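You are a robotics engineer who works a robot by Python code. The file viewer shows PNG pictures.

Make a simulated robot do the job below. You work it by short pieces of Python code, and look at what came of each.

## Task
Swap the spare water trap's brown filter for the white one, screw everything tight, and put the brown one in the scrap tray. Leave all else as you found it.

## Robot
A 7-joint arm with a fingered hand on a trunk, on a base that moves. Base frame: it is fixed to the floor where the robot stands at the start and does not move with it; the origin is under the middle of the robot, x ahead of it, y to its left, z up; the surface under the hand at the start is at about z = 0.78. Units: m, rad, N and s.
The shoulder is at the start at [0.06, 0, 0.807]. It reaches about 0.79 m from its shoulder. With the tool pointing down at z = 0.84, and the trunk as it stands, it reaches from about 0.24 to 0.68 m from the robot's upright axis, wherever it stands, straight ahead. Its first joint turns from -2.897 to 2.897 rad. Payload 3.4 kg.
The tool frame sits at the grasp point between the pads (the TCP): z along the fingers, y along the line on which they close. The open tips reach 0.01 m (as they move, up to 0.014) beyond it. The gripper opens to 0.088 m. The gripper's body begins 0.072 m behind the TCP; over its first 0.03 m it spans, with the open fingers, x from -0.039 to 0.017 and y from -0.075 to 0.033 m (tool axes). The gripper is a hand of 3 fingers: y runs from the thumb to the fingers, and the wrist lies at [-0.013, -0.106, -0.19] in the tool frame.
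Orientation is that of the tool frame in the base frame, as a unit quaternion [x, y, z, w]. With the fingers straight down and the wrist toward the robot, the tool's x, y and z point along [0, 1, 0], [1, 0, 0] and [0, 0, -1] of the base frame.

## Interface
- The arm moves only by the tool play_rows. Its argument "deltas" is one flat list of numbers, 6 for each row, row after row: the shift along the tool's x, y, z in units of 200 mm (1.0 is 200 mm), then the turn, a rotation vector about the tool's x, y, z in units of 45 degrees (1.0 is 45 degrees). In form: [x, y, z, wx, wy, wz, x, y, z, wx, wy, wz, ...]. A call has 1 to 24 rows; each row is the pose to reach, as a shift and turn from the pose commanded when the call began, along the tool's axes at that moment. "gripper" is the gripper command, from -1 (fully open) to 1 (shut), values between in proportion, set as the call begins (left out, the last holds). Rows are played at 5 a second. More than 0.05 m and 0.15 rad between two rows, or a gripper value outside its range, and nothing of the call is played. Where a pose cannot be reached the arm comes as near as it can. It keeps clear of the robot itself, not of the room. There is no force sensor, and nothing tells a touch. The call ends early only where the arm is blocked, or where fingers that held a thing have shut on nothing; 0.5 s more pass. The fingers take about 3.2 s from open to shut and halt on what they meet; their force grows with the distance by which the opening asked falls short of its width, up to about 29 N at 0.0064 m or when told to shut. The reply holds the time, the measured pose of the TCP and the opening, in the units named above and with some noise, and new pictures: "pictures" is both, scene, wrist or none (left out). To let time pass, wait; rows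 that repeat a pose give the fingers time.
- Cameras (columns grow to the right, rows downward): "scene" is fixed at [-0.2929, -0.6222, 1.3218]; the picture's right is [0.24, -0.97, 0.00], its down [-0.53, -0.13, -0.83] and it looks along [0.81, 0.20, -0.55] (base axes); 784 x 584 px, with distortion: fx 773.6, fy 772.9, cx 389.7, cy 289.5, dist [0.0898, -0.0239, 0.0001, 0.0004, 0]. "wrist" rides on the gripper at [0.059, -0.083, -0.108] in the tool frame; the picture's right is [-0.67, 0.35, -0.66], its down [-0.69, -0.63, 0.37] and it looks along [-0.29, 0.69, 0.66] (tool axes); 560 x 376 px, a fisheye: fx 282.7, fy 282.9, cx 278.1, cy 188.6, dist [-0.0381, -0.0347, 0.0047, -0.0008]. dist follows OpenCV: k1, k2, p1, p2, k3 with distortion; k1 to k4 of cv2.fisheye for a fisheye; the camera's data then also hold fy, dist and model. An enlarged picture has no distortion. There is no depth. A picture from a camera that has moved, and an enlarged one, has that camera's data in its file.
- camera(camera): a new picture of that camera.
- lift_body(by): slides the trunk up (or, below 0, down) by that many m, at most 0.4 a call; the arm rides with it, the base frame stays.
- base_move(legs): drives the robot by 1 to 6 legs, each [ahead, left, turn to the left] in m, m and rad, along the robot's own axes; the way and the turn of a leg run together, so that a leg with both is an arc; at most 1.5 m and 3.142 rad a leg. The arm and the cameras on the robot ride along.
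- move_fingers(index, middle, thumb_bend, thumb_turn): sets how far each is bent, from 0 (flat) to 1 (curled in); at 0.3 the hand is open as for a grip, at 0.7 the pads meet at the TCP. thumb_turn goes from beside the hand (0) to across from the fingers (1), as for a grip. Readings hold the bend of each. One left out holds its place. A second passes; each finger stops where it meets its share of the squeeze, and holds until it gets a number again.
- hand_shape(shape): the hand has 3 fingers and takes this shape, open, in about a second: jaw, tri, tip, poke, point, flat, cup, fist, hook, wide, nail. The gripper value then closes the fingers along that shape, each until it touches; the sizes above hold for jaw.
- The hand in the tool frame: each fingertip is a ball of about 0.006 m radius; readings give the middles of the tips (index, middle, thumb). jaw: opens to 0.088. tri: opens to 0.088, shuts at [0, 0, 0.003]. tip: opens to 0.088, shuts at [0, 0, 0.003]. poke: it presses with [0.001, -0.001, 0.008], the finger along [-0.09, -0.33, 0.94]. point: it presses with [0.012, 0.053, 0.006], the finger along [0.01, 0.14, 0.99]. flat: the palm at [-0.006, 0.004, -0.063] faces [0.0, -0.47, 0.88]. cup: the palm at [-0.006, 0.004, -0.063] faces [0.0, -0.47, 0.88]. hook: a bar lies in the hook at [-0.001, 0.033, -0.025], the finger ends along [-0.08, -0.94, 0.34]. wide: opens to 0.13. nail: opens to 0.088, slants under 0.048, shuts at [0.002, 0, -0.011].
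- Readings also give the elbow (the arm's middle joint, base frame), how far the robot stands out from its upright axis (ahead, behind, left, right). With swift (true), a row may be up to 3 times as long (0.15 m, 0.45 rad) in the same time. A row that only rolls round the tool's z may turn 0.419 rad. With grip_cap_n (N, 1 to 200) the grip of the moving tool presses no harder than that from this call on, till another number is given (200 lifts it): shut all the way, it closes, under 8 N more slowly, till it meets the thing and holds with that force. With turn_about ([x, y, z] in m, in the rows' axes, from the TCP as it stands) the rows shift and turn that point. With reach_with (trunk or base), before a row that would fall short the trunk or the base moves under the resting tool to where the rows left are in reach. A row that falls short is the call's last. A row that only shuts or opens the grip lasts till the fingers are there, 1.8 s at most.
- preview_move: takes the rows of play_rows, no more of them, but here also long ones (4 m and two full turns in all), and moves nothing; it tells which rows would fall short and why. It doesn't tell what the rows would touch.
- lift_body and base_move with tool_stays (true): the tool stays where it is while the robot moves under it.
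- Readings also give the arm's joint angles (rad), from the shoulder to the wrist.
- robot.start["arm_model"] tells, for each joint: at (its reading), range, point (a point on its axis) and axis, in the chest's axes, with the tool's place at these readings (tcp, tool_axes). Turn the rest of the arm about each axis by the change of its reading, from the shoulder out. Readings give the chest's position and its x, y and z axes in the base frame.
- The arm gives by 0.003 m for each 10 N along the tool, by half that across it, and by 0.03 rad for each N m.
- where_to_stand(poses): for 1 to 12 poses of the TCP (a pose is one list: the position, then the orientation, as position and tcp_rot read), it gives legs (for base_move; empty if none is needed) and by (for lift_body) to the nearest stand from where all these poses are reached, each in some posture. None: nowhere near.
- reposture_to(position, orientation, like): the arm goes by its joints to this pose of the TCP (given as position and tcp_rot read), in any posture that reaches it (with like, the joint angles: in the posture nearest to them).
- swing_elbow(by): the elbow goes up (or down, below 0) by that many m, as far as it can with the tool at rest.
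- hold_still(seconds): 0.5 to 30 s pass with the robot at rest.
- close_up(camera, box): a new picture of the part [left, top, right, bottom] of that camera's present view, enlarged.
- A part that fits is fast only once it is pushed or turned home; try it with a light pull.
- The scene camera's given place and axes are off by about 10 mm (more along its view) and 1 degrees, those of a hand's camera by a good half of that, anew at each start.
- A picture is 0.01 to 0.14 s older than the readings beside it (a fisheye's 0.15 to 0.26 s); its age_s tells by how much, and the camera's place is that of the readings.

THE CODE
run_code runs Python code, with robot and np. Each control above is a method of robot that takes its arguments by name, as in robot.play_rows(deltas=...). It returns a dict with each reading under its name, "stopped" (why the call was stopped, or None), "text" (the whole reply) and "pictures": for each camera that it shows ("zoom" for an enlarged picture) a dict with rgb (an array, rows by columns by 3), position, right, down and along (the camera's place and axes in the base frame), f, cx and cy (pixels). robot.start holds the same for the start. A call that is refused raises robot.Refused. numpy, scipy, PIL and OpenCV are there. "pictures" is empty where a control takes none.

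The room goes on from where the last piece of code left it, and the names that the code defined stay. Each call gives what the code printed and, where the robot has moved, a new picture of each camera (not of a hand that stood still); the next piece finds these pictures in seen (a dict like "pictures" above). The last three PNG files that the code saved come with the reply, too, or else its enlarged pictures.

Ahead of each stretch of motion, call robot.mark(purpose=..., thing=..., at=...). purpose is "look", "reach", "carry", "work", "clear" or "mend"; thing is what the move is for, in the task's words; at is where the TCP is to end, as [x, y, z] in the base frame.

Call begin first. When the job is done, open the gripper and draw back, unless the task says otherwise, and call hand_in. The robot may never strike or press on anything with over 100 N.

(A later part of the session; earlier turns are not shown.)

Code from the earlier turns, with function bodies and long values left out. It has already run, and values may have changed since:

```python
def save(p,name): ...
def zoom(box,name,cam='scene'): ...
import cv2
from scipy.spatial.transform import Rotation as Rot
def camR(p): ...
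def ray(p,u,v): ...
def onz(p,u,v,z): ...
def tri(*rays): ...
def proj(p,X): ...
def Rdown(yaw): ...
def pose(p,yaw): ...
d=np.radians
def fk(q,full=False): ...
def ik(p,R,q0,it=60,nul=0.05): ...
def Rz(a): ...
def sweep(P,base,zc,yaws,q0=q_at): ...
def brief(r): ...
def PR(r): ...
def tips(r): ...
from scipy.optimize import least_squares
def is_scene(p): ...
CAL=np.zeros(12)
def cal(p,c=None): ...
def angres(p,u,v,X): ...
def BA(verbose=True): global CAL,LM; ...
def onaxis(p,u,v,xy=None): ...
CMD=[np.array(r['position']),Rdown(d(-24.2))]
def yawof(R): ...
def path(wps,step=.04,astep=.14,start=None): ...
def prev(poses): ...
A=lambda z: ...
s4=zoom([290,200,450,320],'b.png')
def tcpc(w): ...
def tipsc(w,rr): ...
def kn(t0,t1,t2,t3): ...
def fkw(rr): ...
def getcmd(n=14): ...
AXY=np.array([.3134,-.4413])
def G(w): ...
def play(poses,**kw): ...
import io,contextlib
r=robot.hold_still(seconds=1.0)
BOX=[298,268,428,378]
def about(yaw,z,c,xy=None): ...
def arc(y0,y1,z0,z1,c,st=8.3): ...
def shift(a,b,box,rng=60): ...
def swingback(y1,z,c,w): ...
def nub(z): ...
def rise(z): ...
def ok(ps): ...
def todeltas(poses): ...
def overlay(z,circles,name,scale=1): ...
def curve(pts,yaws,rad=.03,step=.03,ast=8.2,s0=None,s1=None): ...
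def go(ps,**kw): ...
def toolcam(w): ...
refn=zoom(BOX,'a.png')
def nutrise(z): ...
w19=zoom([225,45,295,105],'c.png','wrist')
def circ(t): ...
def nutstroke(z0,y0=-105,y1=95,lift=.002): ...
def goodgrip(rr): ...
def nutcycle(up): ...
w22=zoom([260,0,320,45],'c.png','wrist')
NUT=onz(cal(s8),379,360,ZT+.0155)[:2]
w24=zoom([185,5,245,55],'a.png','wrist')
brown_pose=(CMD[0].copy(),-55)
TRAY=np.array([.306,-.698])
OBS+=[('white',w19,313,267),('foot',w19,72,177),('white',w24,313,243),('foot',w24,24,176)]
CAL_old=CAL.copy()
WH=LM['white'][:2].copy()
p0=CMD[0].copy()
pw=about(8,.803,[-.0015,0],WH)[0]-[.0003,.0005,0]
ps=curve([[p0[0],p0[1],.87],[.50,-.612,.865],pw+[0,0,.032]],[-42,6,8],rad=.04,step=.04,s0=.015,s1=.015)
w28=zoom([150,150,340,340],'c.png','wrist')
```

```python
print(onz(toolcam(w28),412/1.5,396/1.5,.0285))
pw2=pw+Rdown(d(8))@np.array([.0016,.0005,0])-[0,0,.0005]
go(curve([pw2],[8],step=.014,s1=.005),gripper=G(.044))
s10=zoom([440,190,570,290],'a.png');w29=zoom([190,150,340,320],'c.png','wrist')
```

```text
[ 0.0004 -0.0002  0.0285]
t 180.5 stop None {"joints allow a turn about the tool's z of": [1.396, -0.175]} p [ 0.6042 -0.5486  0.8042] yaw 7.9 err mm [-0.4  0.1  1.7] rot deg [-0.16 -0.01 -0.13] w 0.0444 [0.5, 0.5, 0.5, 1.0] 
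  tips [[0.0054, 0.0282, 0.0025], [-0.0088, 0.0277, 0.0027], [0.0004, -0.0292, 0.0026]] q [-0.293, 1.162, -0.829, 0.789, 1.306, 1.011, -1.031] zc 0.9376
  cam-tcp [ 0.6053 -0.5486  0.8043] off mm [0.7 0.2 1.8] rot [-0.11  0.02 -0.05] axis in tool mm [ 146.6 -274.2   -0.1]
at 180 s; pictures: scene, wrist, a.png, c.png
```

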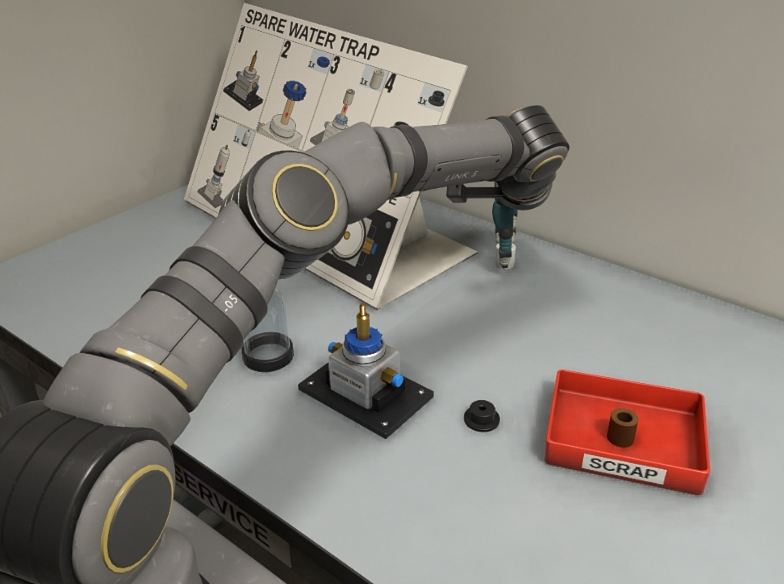

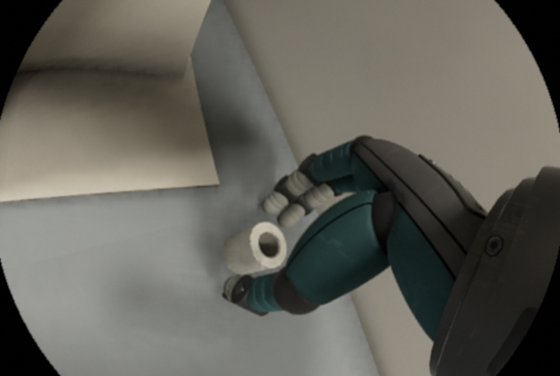

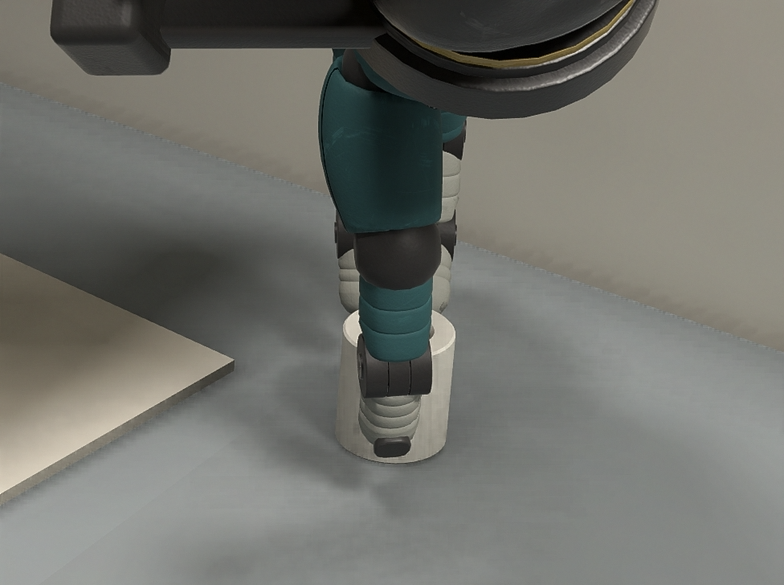

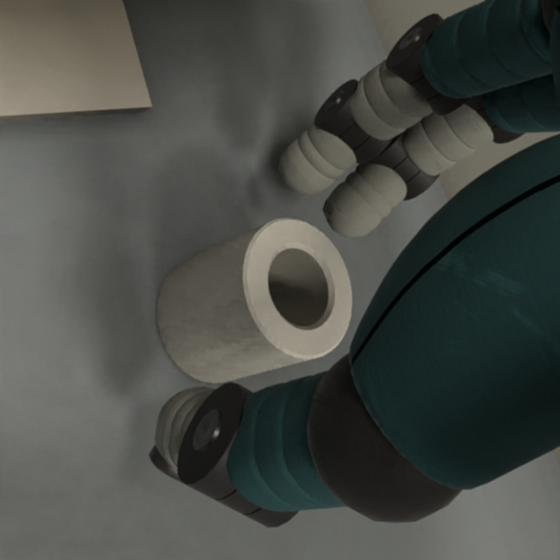

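```python
play([tuple(CMD)],gripper=1,grip_cap_n=10); goodgrip(r)
s10=zoom([440,190,570,290],'a.png');w30=zoom([190,150,340,320],'c.png','wrist')
```

```text
t 182.5 stop None {"joints allow a turn about the tool's z of": [1.396, -0.175]} p [ 0.6041 -0.5485  0.8043] yaw 7.9 err mm [-0.5  0.2  1.8] rot deg [-0.16 -0.01 -0.13] w 0.0188 [0.63, 0.62, 0.61, 1.0] 
  tips [[0.0052, 0.0135, 0.0026], [-0.0092, 0.0141, 0.004], [0.0011, -0.0162, 0.0025]] q [-0.293, 1.161, -0.829, 0.791, 1.306, 1.011, -1.033] zc 0.9376
  cam-tcp [ 0.6052 -0.5485  0.8044] off mm [0.6 0.3 1.9] rot [-0.12  0.01 -0.04] axis in tool mm [ 146.5 -274.1   -0.2]
grip True (array([-0.0026, -0.0006]), np.float64(0.01607471072015234))
at 182 s; pictures: scene, wrist, a.png, c.png
```

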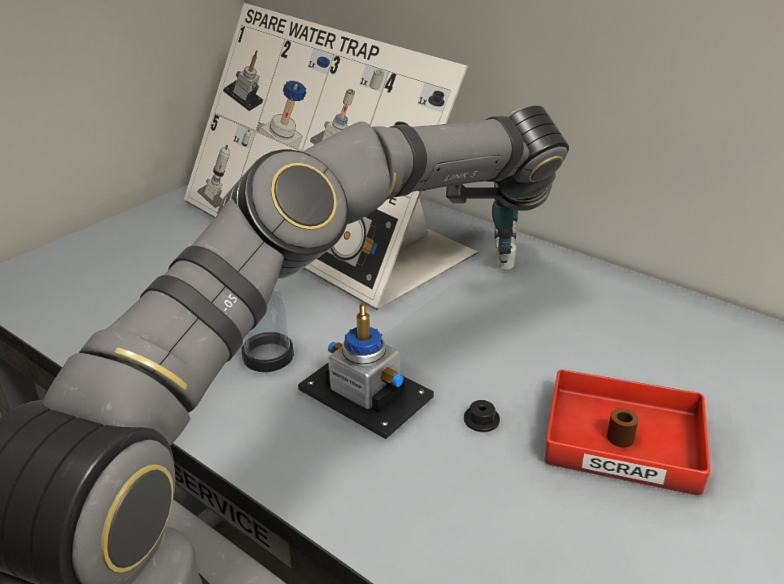

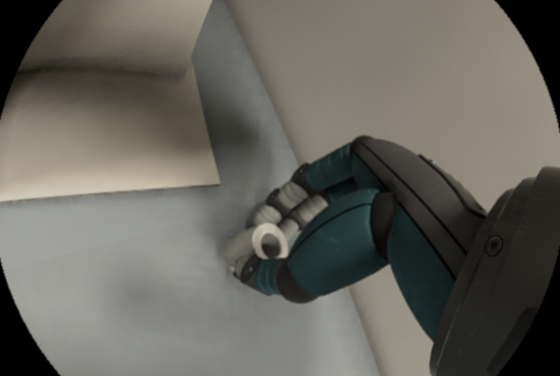

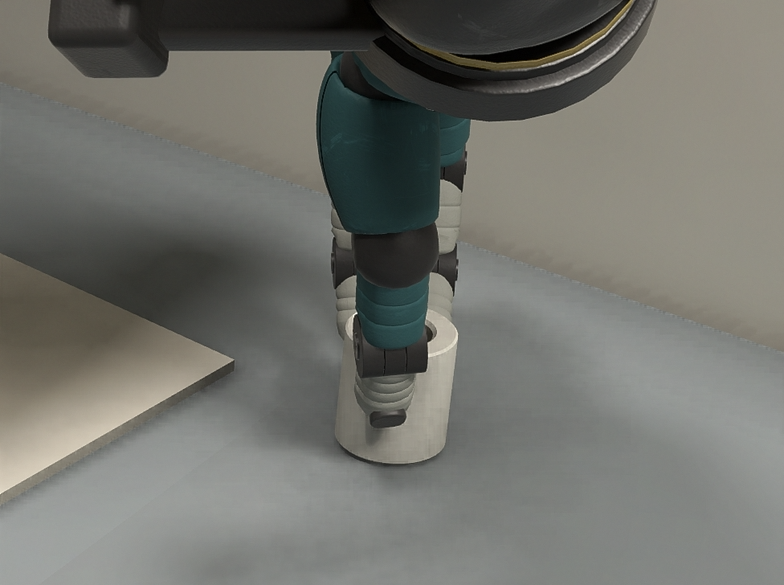

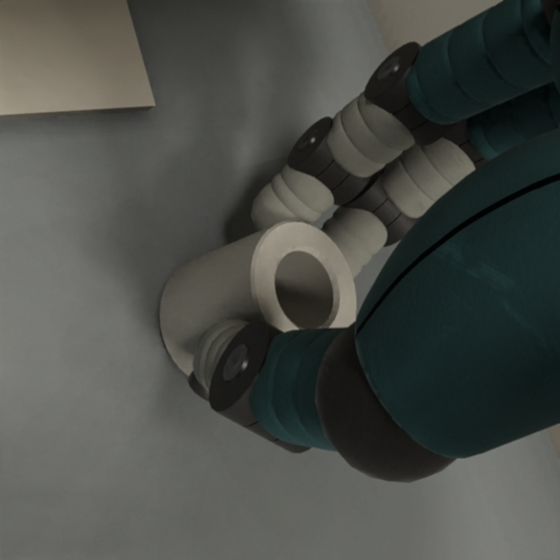

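```python
p0=CMD[0].copy(); ph=brown_pose[0]+[0,0,.046]
robot.mark(purpose='carry',thing="the white filter, onto the trap's stem",at=list(map(float,brown_pose[0])))
ps=curve([p0+[-.004,0,.03],[.48,-.55,.89],ph+[0,0,.027],ph],[8,2,-55,-55],rad=.018,step=.04,s0=.012,s1=.004)
print(len(ps)); go(ps); print(r['elbow'])
BOX3=[298,240,428,350]
s11=zoom(BOX3,'a.png');w31=zoom([190,150,340,320],'c.png','wrist')
```

```text
17
t 186.9 stop None {"joints allow a turn about the tool's z of": [2.618, 0.0]} p [ 0.3144 -0.4417  0.9256] yaw -54.8 err mm [ 0.6 -0.6  0.6] rot deg [ 0.03 -0.11  0.17] w 0.0187 [0.63, 0.63, 0.61, 1.0] 
  tips [[0.0052, 0.0135, 0.0026], [-0.0101, 0.0141, 0.0028], [-0.0002, -0.0166, 0.0017]] q [-1.915, 1.084, -2.159, 2.304, 0.852, 0.977, -0.031] zc 0.9367
  cam-tcp [ 0.3149 -0.4414  0.9243] off mm [ 1.  -0.3 -0.7] rot [ 0.19 -0.25  0.27] axis in tool mm [-1.1 -0.9 -0. ]
[0.0493, -0.1209, 1.0783]
at 187 s; pictures: scene, wrist, a.png, c.png
```

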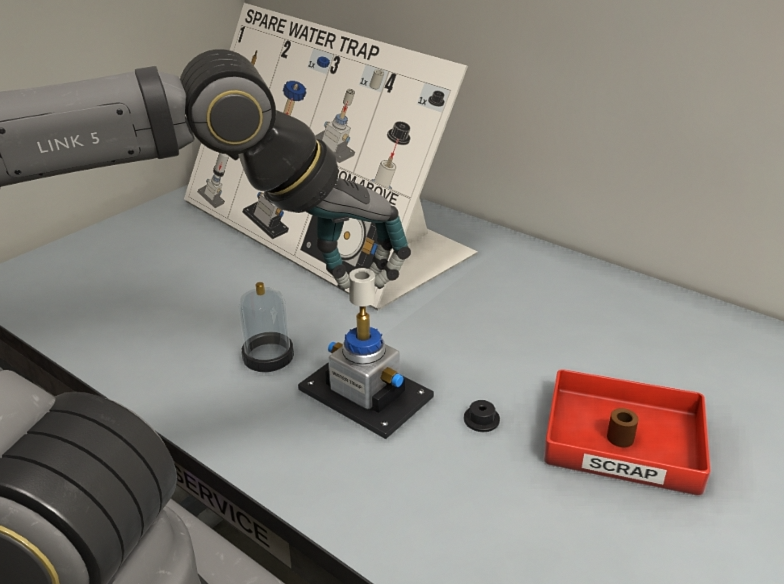

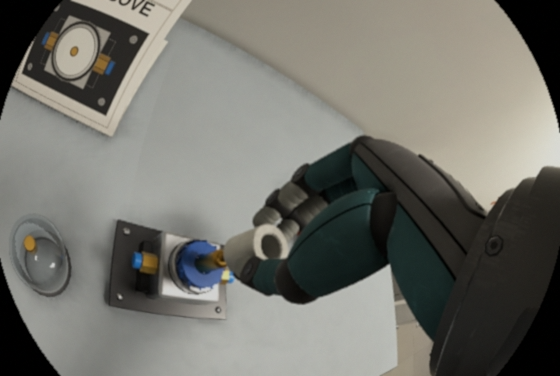

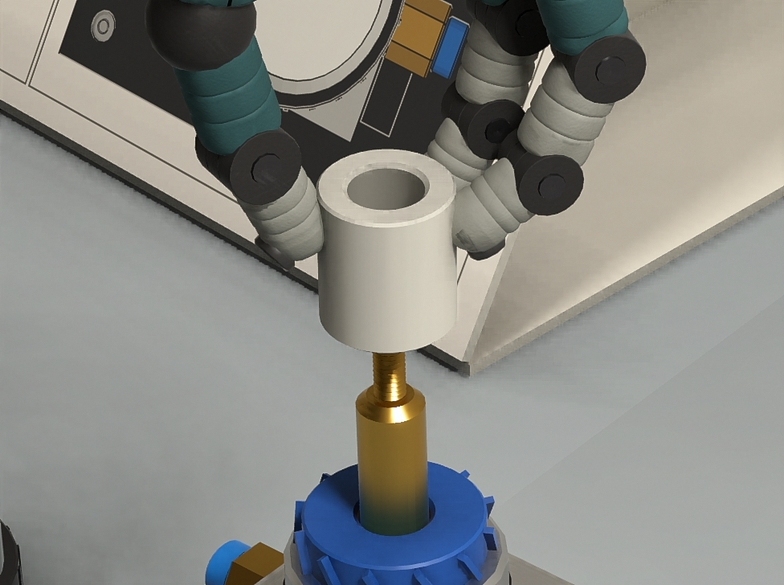

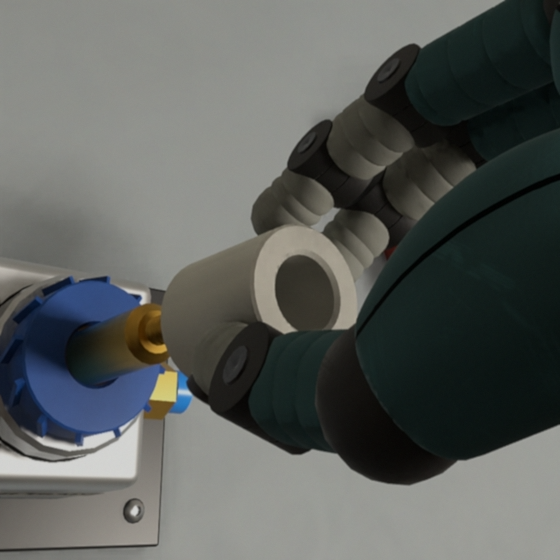

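```python
CAL=CAL_old.copy()
def fixw(w,pairs):
    # shift the wrist camera's place so that known points fall on their pixels
    q=cal(w); M=np.eye(3)*.02; b_=np.zeros(3)
    for X,(u,v) in pairs:
        o,dd=ray(q,u,v); Pm=np.eye(3)-np.outer(dd,dd); M+=Pm; b_+=Pm@(np.array(X)-o)
    t=np.linalg.solve(M,b_); w=dict(w); w['position']=np.array(w['position'])+t; print('cam shift mm',t*1e3); return w
wf=fixw(w31,[(A(.8828),(153,333)),(LM['sFR'],(134,510))])
for a,b_ in [((387,188),(305,293)),((388,313),(206,323))]:
    X,e=tri(ray(cal(s11),*a),ray(cal(wf),*b_)); print(X,(X[:2]-AXY)*1e3,e)
cs=[(A(.9305),.0125),(A(.903),.0125),(A(.857),.0175),(A(.8828),.0043)]
overlay(wf,cs,'c.png',1.8);overlay(s11,cs,'a.png',1.4)
```

```text
cam shift mm [-1.4003  0.4099  1.5122]
[ 0.3107 -0.4426  0.93  ] [-2.7072 -1.2921] [np.float64(0.00016518016751862987), np.float64(0.0001651801675185547)]
[ 0.3119 -0.4413  0.9021] [-1.5416 -0.0104] [np.float64(0.0005336600364583302), np.float64(0.0005336600364583466)]
at 187 s; pictures: c.png, a.png
```

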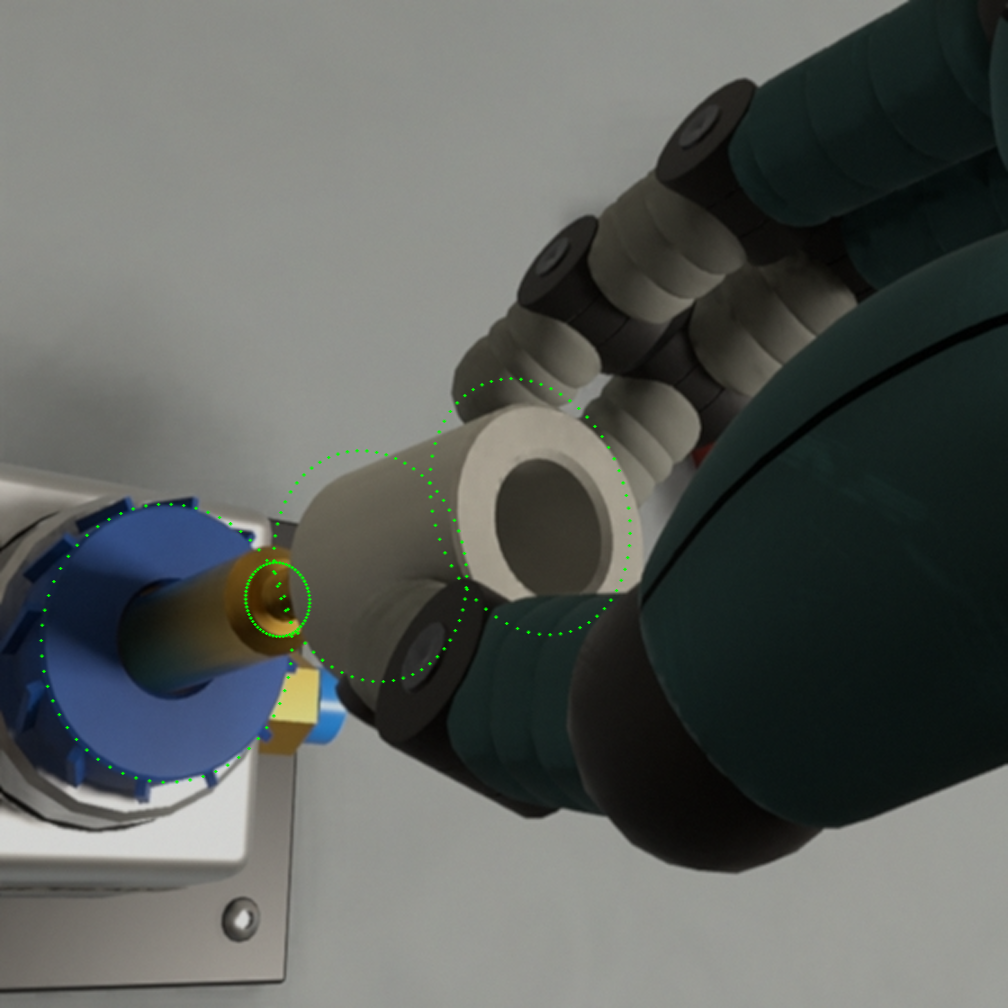

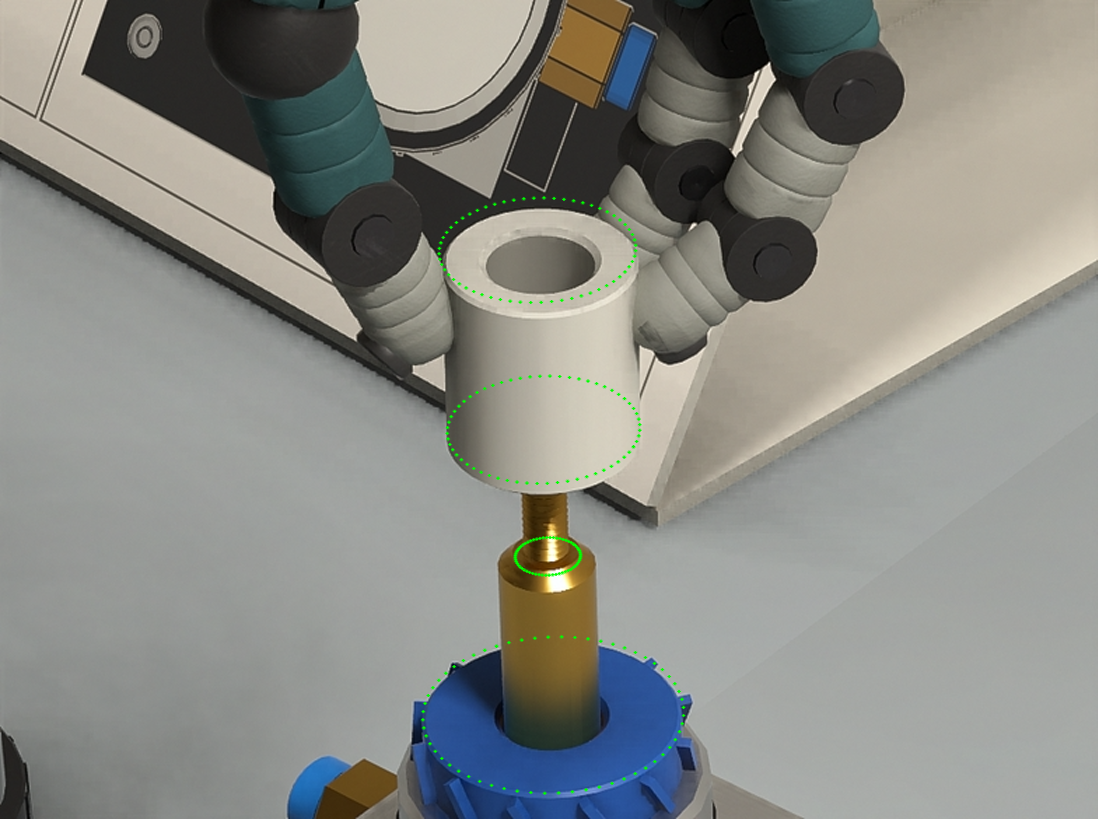

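```python
axv=np.array([-1.0,-1.0,28.]);axv/=np.linalg.norm(axv); dR=Rot.from_rotvec(np.cross(axv,[0,0,1])).as_matrix()
p0,R0=CMD[0].copy(),CMD[1].copy(); R1=dR@R0; p1=p0+[.0023,.0010,0]
ps=[(p1-[0,0,z],R1) for z in (.003,.009,.016,.022,.029,.036,.042,.0458)]
go(ps)
s12=zoom(BOX,'a.png');w32=zoom([190,150,340,320],'c.png','wrist')
```

```text
t 189.0 stop None {"joints allow a turn about the tool's z of": [2.793, 0.0]} p [ 0.3179 -0.4404  0.8792] yaw -54.7 err mm [ 1.8 -0.3 -0. ] rot deg [ 0.01 -0.16  0.28] w 0.0187 [0.64, 0.63, 0.61, 1.0] 
  tips [[0.0045, 0.014, 0.0034], [-0.0101, 0.0141, 0.0028], [-0.0002, -0.0166, 0.0017]] q [-1.913, 1.114, -2.004, 2.37, 0.913, 0.86, -0.009] zc 0.9367
  cam-tcp [ 0.3177 -0.4398  0.8786] off mm [ 1.6  0.3 -0.6] rot [ 0.08 -0.2   0.24] axis in tool mm [-4.4 -1.3  0.2]
at 189 s; pictures: scene, wrist, a.png, c.png
```

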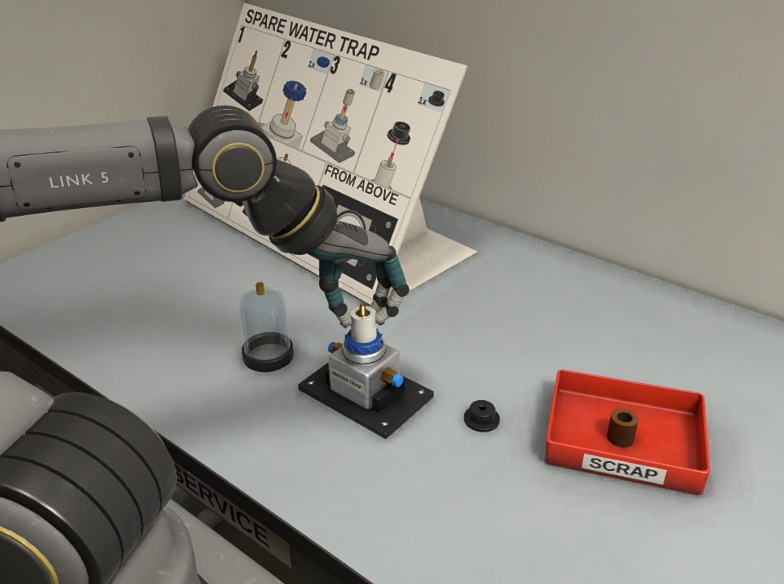

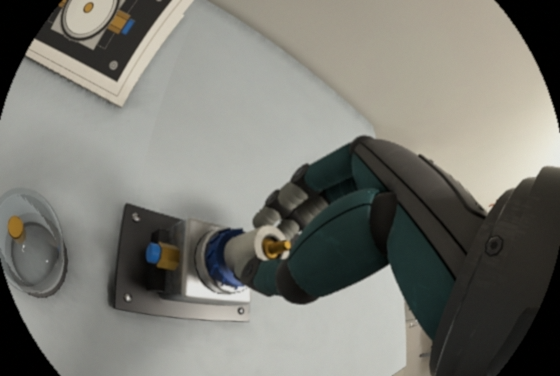

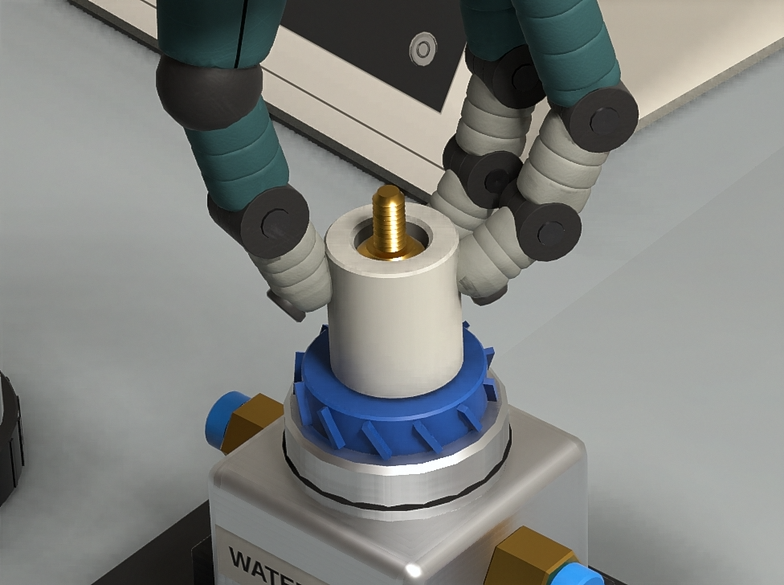

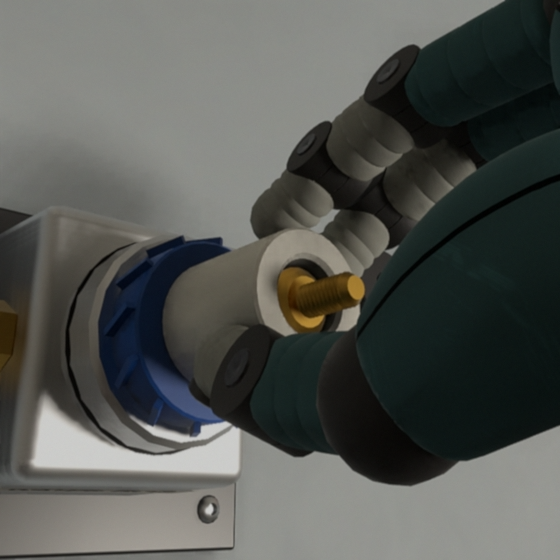

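```python
robot.mark(purpose='clear',thing="the white filter",at=list(map(float,A(.93))))
play([tuple(CMD)],gripper=G(.046))
p0=CMD[0].copy(); pn=about(15,.795,[-.001,0],NUT)[0]-[.0005,.0004,0]
robot.mark(purpose='reach',thing="the black nut",at=list(map(float,pn)))
ps=curve([[p0[0],p0[1],.935],[pn[0],pn[1],.915],pn],[-52,5,15],rad=.025,step=.04,s0=.015,s1=.004)
print(len(ps)); go(ps); print(r['elbow'])
s12=zoom(BOX,'a.png');w33=zoom([190,150,340,320],'c.png','wrist');s13=zoom([420,340,550,450],'b.png')
```

```text
t 190.4 stop None {"joints allow a turn about the tool's z of": [2.793, 0.0]} p [ 0.3185 -0.4394  0.8779] yaw -54.7 err mm [ 2.4  0.7 -1.3] rot deg [ 0.01 -0.16  0.28] w 0.0441 [0.49, 0.5, 0.52, 1.0] 
  tips [[0.0052, 0.029, 0.0025], [-0.0093, 0.0281, 0.0024], [-0.0007, -0.0283, 0.0021]] q [-1.913, 1.114, -2.002, 2.368, 0.915, 0.86, -0.009] zc 0.9367
  cam-tcp [ 0.319  -0.4392  0.877 ] off mm [ 2.9  0.9 -2.2] rot [ 0.09 -0.23  0.4 ] axis in tool mm [-5.8 -1.5  0.2]
16
t 194.3 stop None {"joints allow a turn about the tool's z of": [0.698, -2.793]} p [ 0.3044 -0.5651  0.7947] yaw 15.0 err mm [ 1.4 -0.5 -0.3] rot deg [ 0.04 -0.32 -0.05] w 0.0446 [0.49, 0.5, 0.51, 1.0] 
  tips [[0.0052, 0.029, 0.0025], [-0.0093, 0.0281, 0.0024], [-0.0007, -0.0283, 0.0021]] q [-1.761, -0.368, -2.183, 2.143, 0.555, 0.583, -1.618] zc 0.9365
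  cam-tcp [ 0.3035 -0.5648  0.795 ] off mm [ 0.5 -0.1  0. ] rot [-0.07 -0.12  0.04] axis in tool mm [116.7  41.6  -0.1]
[0.0058, -0.4567, 1.1725]
at 194 s; pictures: scene, wrist, a.png, c.png, b.png
```

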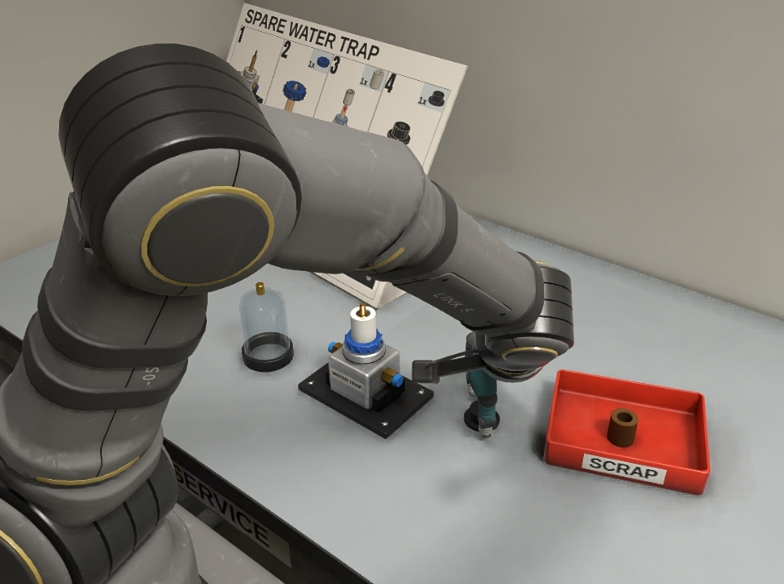

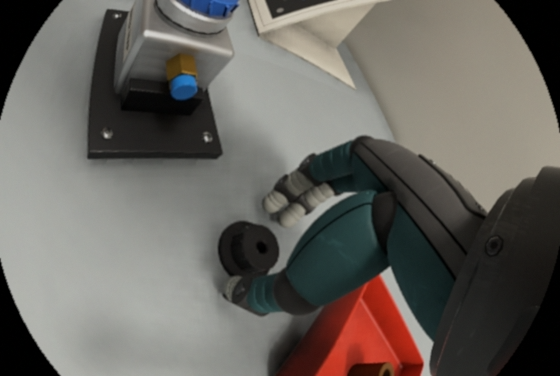

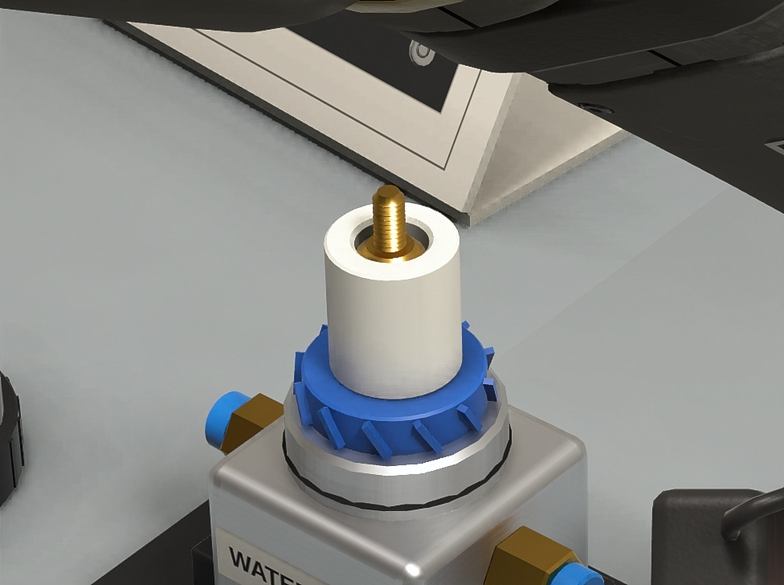

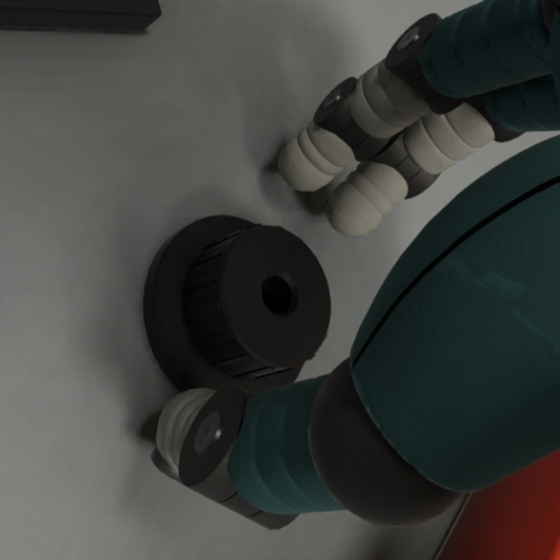

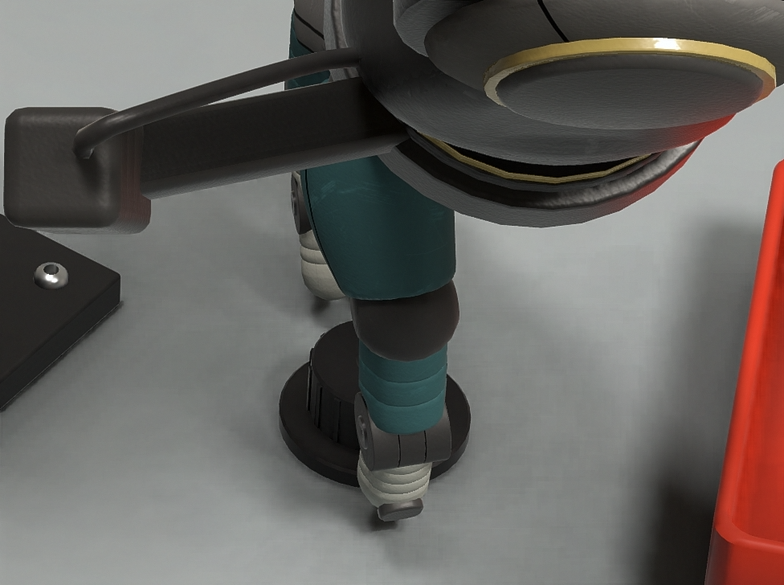

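```python
play([tuple(CMD)],gripper=1,grip_cap_n=12); goodgrip(r)
w33=zoom([190,150,340,320],'c.png','wrist');s13=zoom([420,340,550,450],'b.png')
```

```text
t 196.5 stop None {"joints allow a turn about the tool's z of": [0.698, -2.793]} p [ 0.3041 -0.5649  0.7947] yaw 15.0 err mm [ 1.1 -0.3 -0.3] rot deg [ 0.04 -0.32 -0.05] w 0.0168 [0.63, 0.63, 0.6, 1.0] 
  tips [[0.0062, 0.013, 0.0039], [-0.0097, 0.0138, 0.0028], [-0.0009, -0.0166, 0.0022]] q [-1.759, -0.368, -2.182, 2.145, 0.557, 0.583, -1.62] zc 0.9365
  cam-tcp [ 0.3033 -0.5647  0.795 ] off mm [ 0.2 -0.  -0. ] rot [-0.07 -0.13  0.03] axis in tool mm [116.5  41.8  -0.1]
grip True (array([-0.0025, -0.0006]), np.float64(0.016099174587498103))
at 197 s; pictures: scene, wrist, c.png, b.png
```

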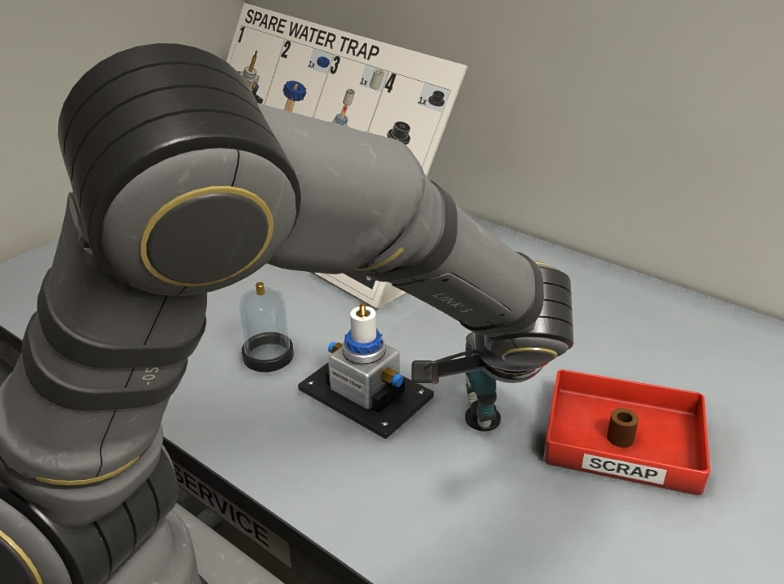

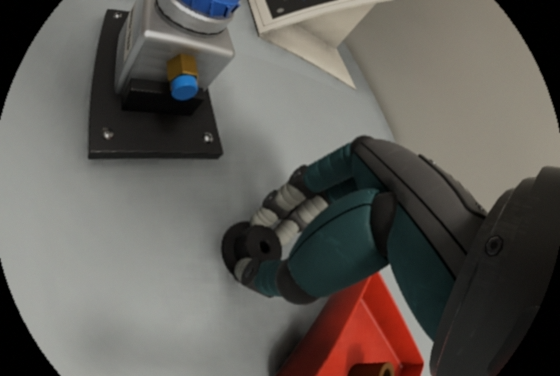

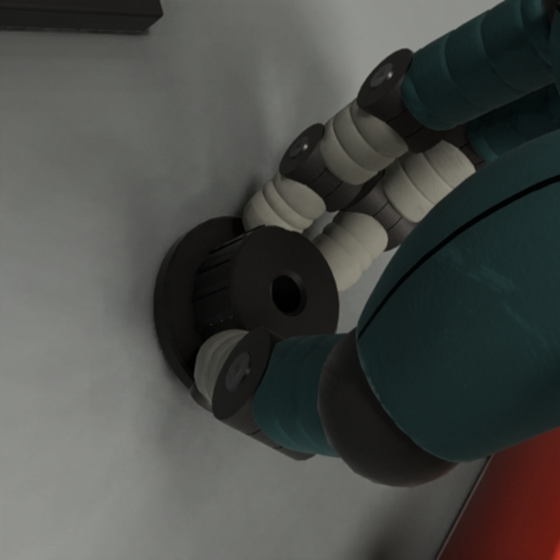

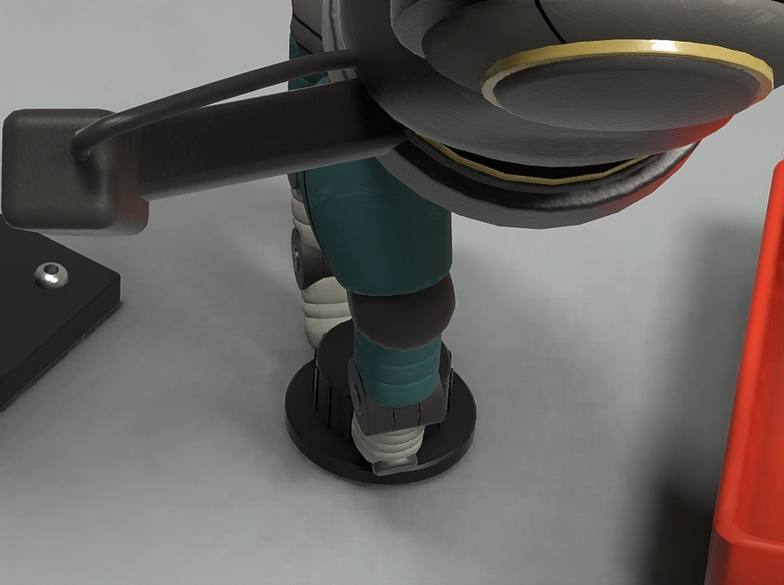

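```python
p0=CMD[0].copy(); c2=np.array([-.002,-.001]); ph=about(95,.9135,c2)[0]
robot.mark(purpose='carry',thing="the black nut, onto the stud",at=list(map(float,A(.903))))
ps=curve([[p0[0],p0[1],.925],ph+[0,0,.022],ph],[50,95,95],rad=.03,step=.04,s0=.012,s1=.002)
print(len(ps)); go(ps); print(r['elbow'])
s14=zoom(BOX,'a.png');w34=zoom([190,150,340,320],'c.png','wrist')
```

```text
16
t 200.1 stop None {"joints allow a turn about the tool's z of": [5.411, -1.571]} p [ 0.3112 -0.4416  0.9146] yaw 95.0 err mm [-0.1 -1.1  1.1] rot deg [-0.1  -0.23  0.04] w 0.0169 [0.63, 0.64, 0.6, 1.0] 
  tips [[0.0046, 0.0128, 0.0041], [-0.0091, 0.0143, 0.0032], [0.0006, -0.0165, 0.0025]] q [-2.021, -0.438, -1.936, 1.735, 0.18, 1.515, -2.009] zc 0.9363
  cam-tcp [ 0.3116 -0.4413  0.915 ] off mm [ 0.3 -0.9  1.5] rot [-0.18 -0.15  0.07] axis in tool mm [-1.8 -0.1  0. ]
[0.0371, -0.4602, 1.1659]
at 200 s; pictures: scene, wrist, a.png, c.png
```

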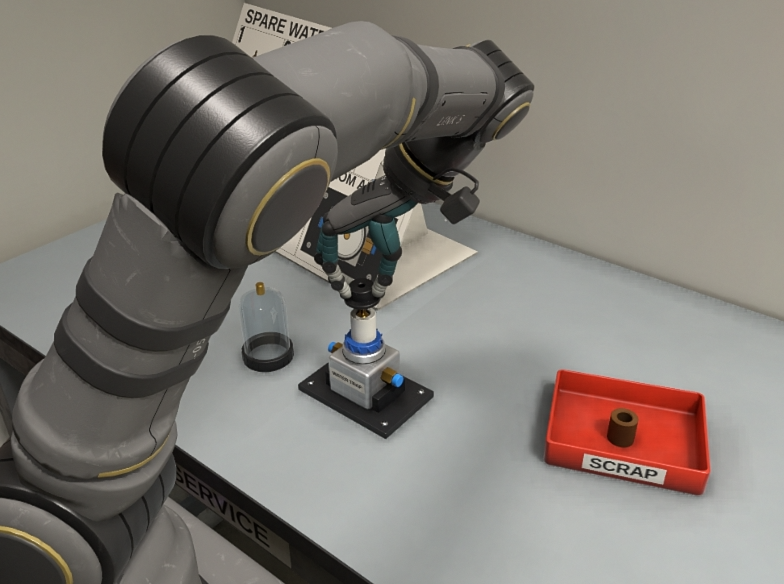

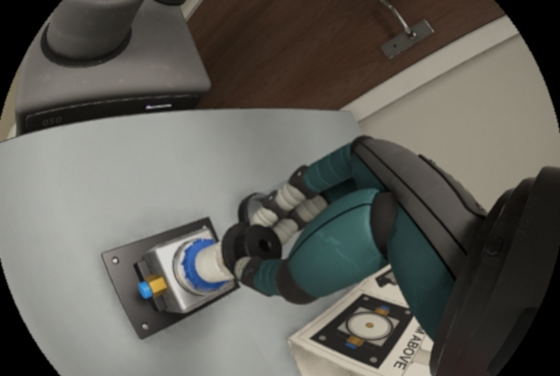

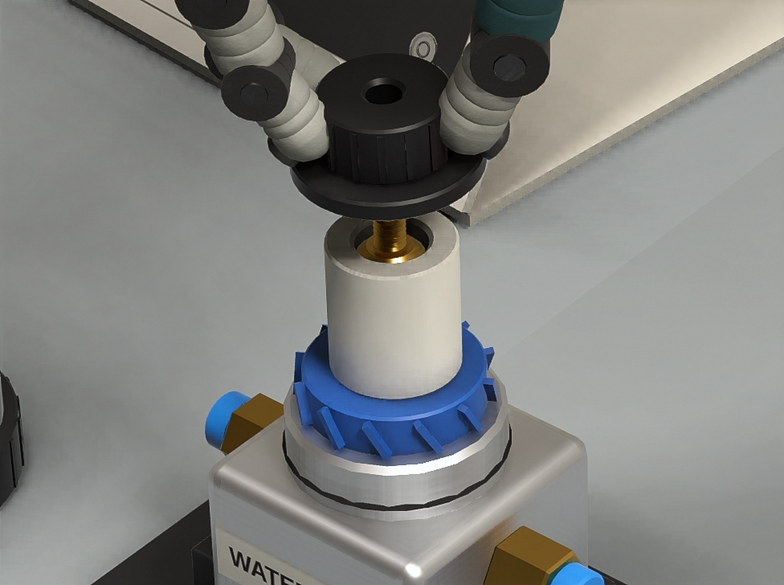

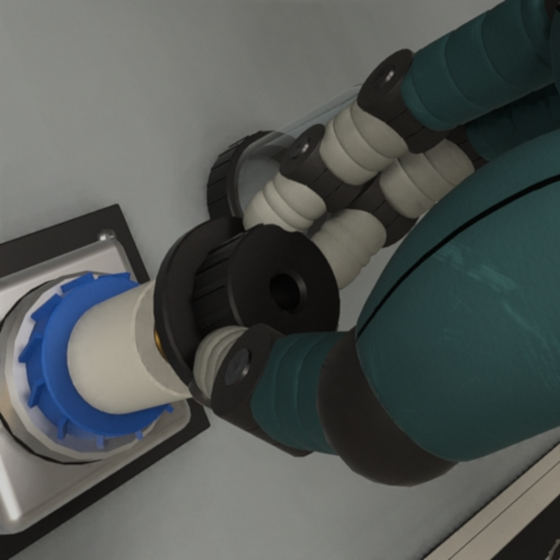

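```python
def crop(z,box,sc,gam=.5):
    x0,y0,x1,y1=box; im=np.asarray(z['rgb'])[y0:y1,x0:x1].astype(np.float32)/255
    im=cv2.resize(im,None,fx=sc,fy=sc,interpolation=cv2.INTER_CUBIC).clip(0,1)**gam
    q=dict(z); q['rgb']=(im*255).astype(np.uint8); q['f']=z['f']*sc; q['cx']=(z['cx']-x0+.5)*sc-.5; q['cy']=(z['cy']-y0+.5)*sc-.5; return q
w35=zoom([90,200,260,350],'b.png','wrist')
print({n:proj(cal(w35),LM[n])[0].round(1) for n in ['sFR','sBR','sFL','cFR','cBR','cFL']})
cs=[(A(.9165),.012),(A(.9165),.004),(A(.9048),.0175),(A(.9017),.018),(A(.857),.0175)]
sc_=crop(s14,(270,40,510,240),4); wc_=crop(w34,(130,200,360,420),4)
overlay(sc_,cs,'a.png');overlay(wc_,cs,'c.png')
```

```text
{'sFR': array([195.9, 188.1]), 'sBR': array([260.9, 360.8]), 'sFL': array([444.4,  93.9]), 'cFR': array([154.7, 176.6]), 'cBR': array([237. , 409.1]), 'cFL': array([451.2,  71. ])}
at 200 s; pictures: b.png, a.png, c.png
```

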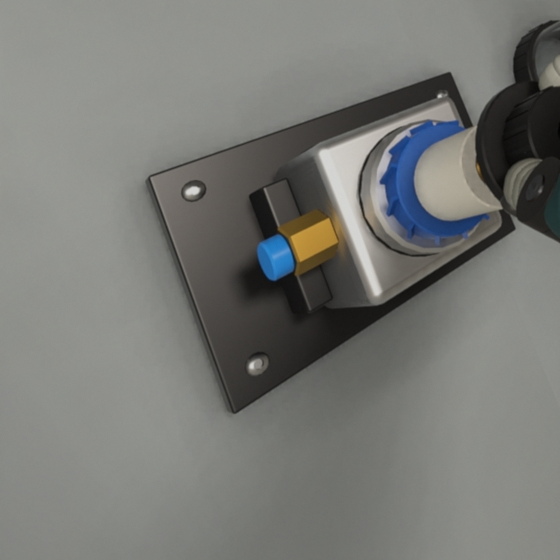

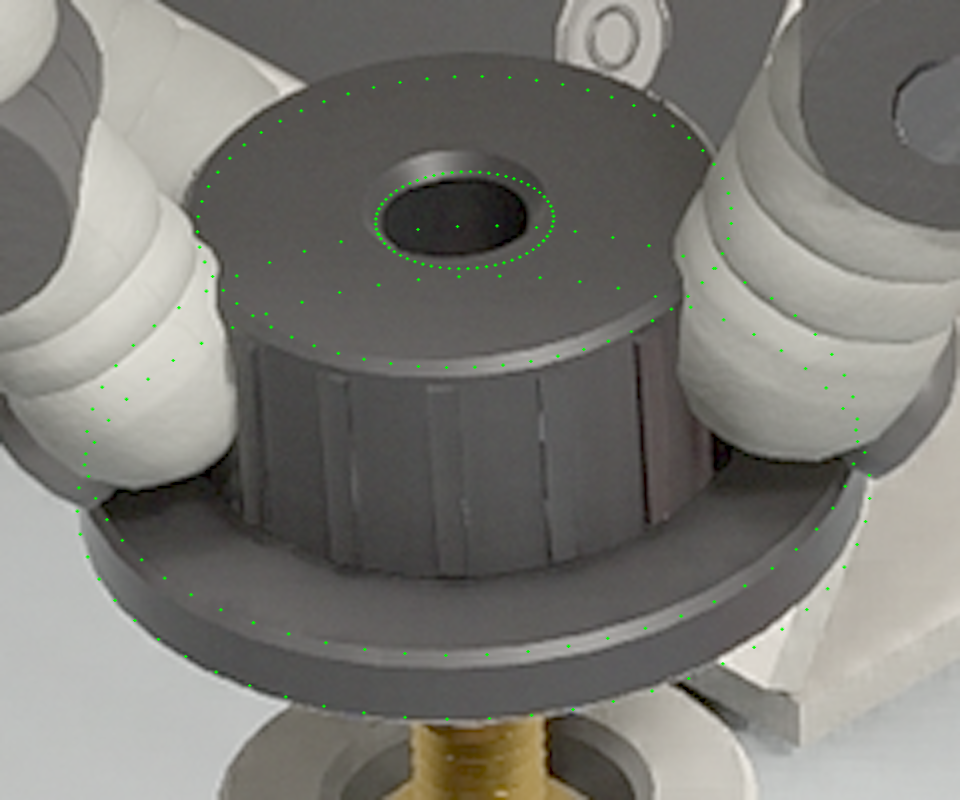

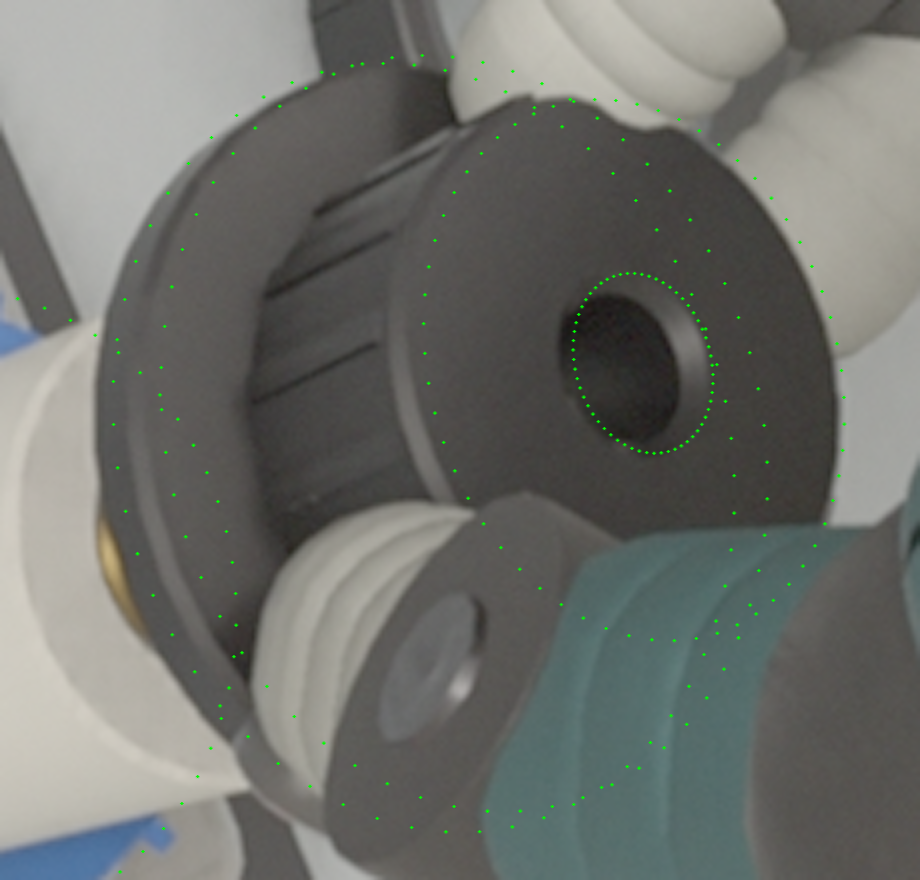

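```python
def fitcyl(obs,X0):
    # obs: (picture, radius, height along axis, points); returns top point and axis
    O=[(np.array([ray(cal(z),*uv)[1] for uv in pts]),cal(z)['position'],rad,h) for z,rad,h,pts in obs]
    def f(x):
        a=np.r_[x[3:5],1];a/=np.linalg.norm(a);out=[]
        for D,o,rad,h in O:
            C=x[:3]+a*h; P=o+D*(((C-o)@a)/(D@a))[:,None]
            out.append(np.linalg.norm(P-C,axis=1)-rad*(1+x[5]) if rad else (P-C).ravel())
        return np.r_[np.concatenate(out)*1e3,x[5]*10]
    s=least_squares(f,np.r_[X0,0,0,0],x_scale=.01); a=np.r_[s.x[3:5],1];a/=np.linalg.norm(a)
    print('pt',s.x[:3],'off mm',(s.x[:2]-AXY)*1e3,'lean deg',np.degrees(a[:2]),'scale',s.x[5],'rms',s.fun.std()); return s.x[:3],a
wf=fixw(w35,[(LM['sFR'],(193,190)),(LM['sBR'],(258,363)),(LM['sFL'],(442,95)),(LM['cBR'],(234,412)),(LM['cFL'],(450,73))])
so=[(sc_,.01225,-.0003,[(300,349),(400,368),(500,363),(600,337),(660,308)]),(sc_,.0121,-.0001,[(220,150),(300,89),(400,58),(480,52),(560,62),(650,95),(705,150)]),(sc_,.01775,-.012,[(120,535),(200,610),(300,648),(450,662),(600,640),(700,607),(800,543),(850,480)]),(sc_,0,0,[(455,203)])]
def wo(w): return [(w,.01225,-.0003,[(418,175),(395,260),(395,350),(412,430),(445,495)]),(w,.0122,-.0002,[(720,160),(780,235),(822,330),(838,430),(828,515)]),(w,.01775,-.012,[(213,158),(160,250),(137,380),(143,480),(172,580),(230,680)]),(w,0,0,[(632,367)])]
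wc2=dict(wc_);wc2['position']=wf['position']
for w in (wc_,wc2):
    X,a=fitcyl(so+wo(w),A(.9165)); print('bottom',X-a*.0152,((X-a*.0152)[:2]-AXY)*1e3)
fitcyl(so,A(.9165));fitcyl(wo(wc_),A(.9165));
```

```text
cam shift mm [0.0678 0.8551 0.6115]
pt [ 0.3118 -0.4422  0.9182] off mm [-1.5524 -0.8632] lean deg [-2.869   1.6701] scale -0.003710115819649706 rms 0.5678029039515277
bottom [ 0.3126 -0.4426  0.903 ] [-0.7913 -1.3062]
pt [ 0.3126 -0.4413  0.9177] off mm [-0.8345 -0.0009] lean deg [-2.8801  1.7183] scale 0.0020482011046484526 rms 0.21334195107554693
bottom [ 0.3133 -0.4418  0.9025] [-0.0705 -0.4567]
pt [ 0.2958 -0.4463  0.9292] off mm [-17.6059  -5.0001] lean deg [-2.6606  1.1435] scale -0.03231389659913286 rms 0.15144813411861102
pt [ 0.3128 -0.4418  0.9165] off mm [-0.6397 -0.4702] lean deg [-4.0633  2.7712] scale 0.007848222734176959 rms 0.13578506499788548
at 200 s; pictures: none, as the robot has not moved
```

```python
X,a=fitcyl(so+wo(wc2),A(.9165)); bot=X-a*.0152
dR=Rot.from_rotvec(np.cross(a,[0,0,1])).as_matrix()
p0,R0=CMD[0].copy(),CMD[1].copy(); R1=dR@R0; p1=bot+dR@(p0-bot)+np.r_[AXY-bot[:2],0]
go([(p1-[0,0,z],R1) for z in (.001,.003,.006,.009,.012,.014)])
s15=zoom(BOX,'a.png');w36=zoom([190,150,340,320],'c.png','wrist');nutrise
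print(shift(refn,s15,(355,150,420,195),40))
```

```text
pt [ 0.3126 -0.4413  0.9177] off mm [-0.8345 -0.0009] lean deg [-2.8801  1.7183] scale 0.0020482011046484526 rms 0.21334195107554693
t 201.7 stop None {"joints allow a turn about the tool's z of": [5.411, -1.571]} p [ 0.3137 -0.4411  0.9009] yaw 94.9 err mm [ 1.8 -0.7  1.3] rot deg [-0.23 -0.18 -0.07] w 0.0171 [0.64, 0.64, 0.6, 1.0] 
  tips [[0.0058, 0.0128, 0.0038], [-0.0094, 0.0128, 0.0035], [0.0006, -0.0171, 0.0017]] q [-2.087, -0.517, -1.976, 1.712, 0.136, 1.522, -1.96] zc 0.9363
  cam-tcp [ 0.3122 -0.4399  0.9023] off mm [0.2 0.4 2.7] rot [-0.22 -0.2  -0.  ] axis in tool mm [-1.1 -1.5 -0.1]
(-0.14, -17.91, 0.76)
at 202 s; pictures: scene, wrist, a.png, c.png
```

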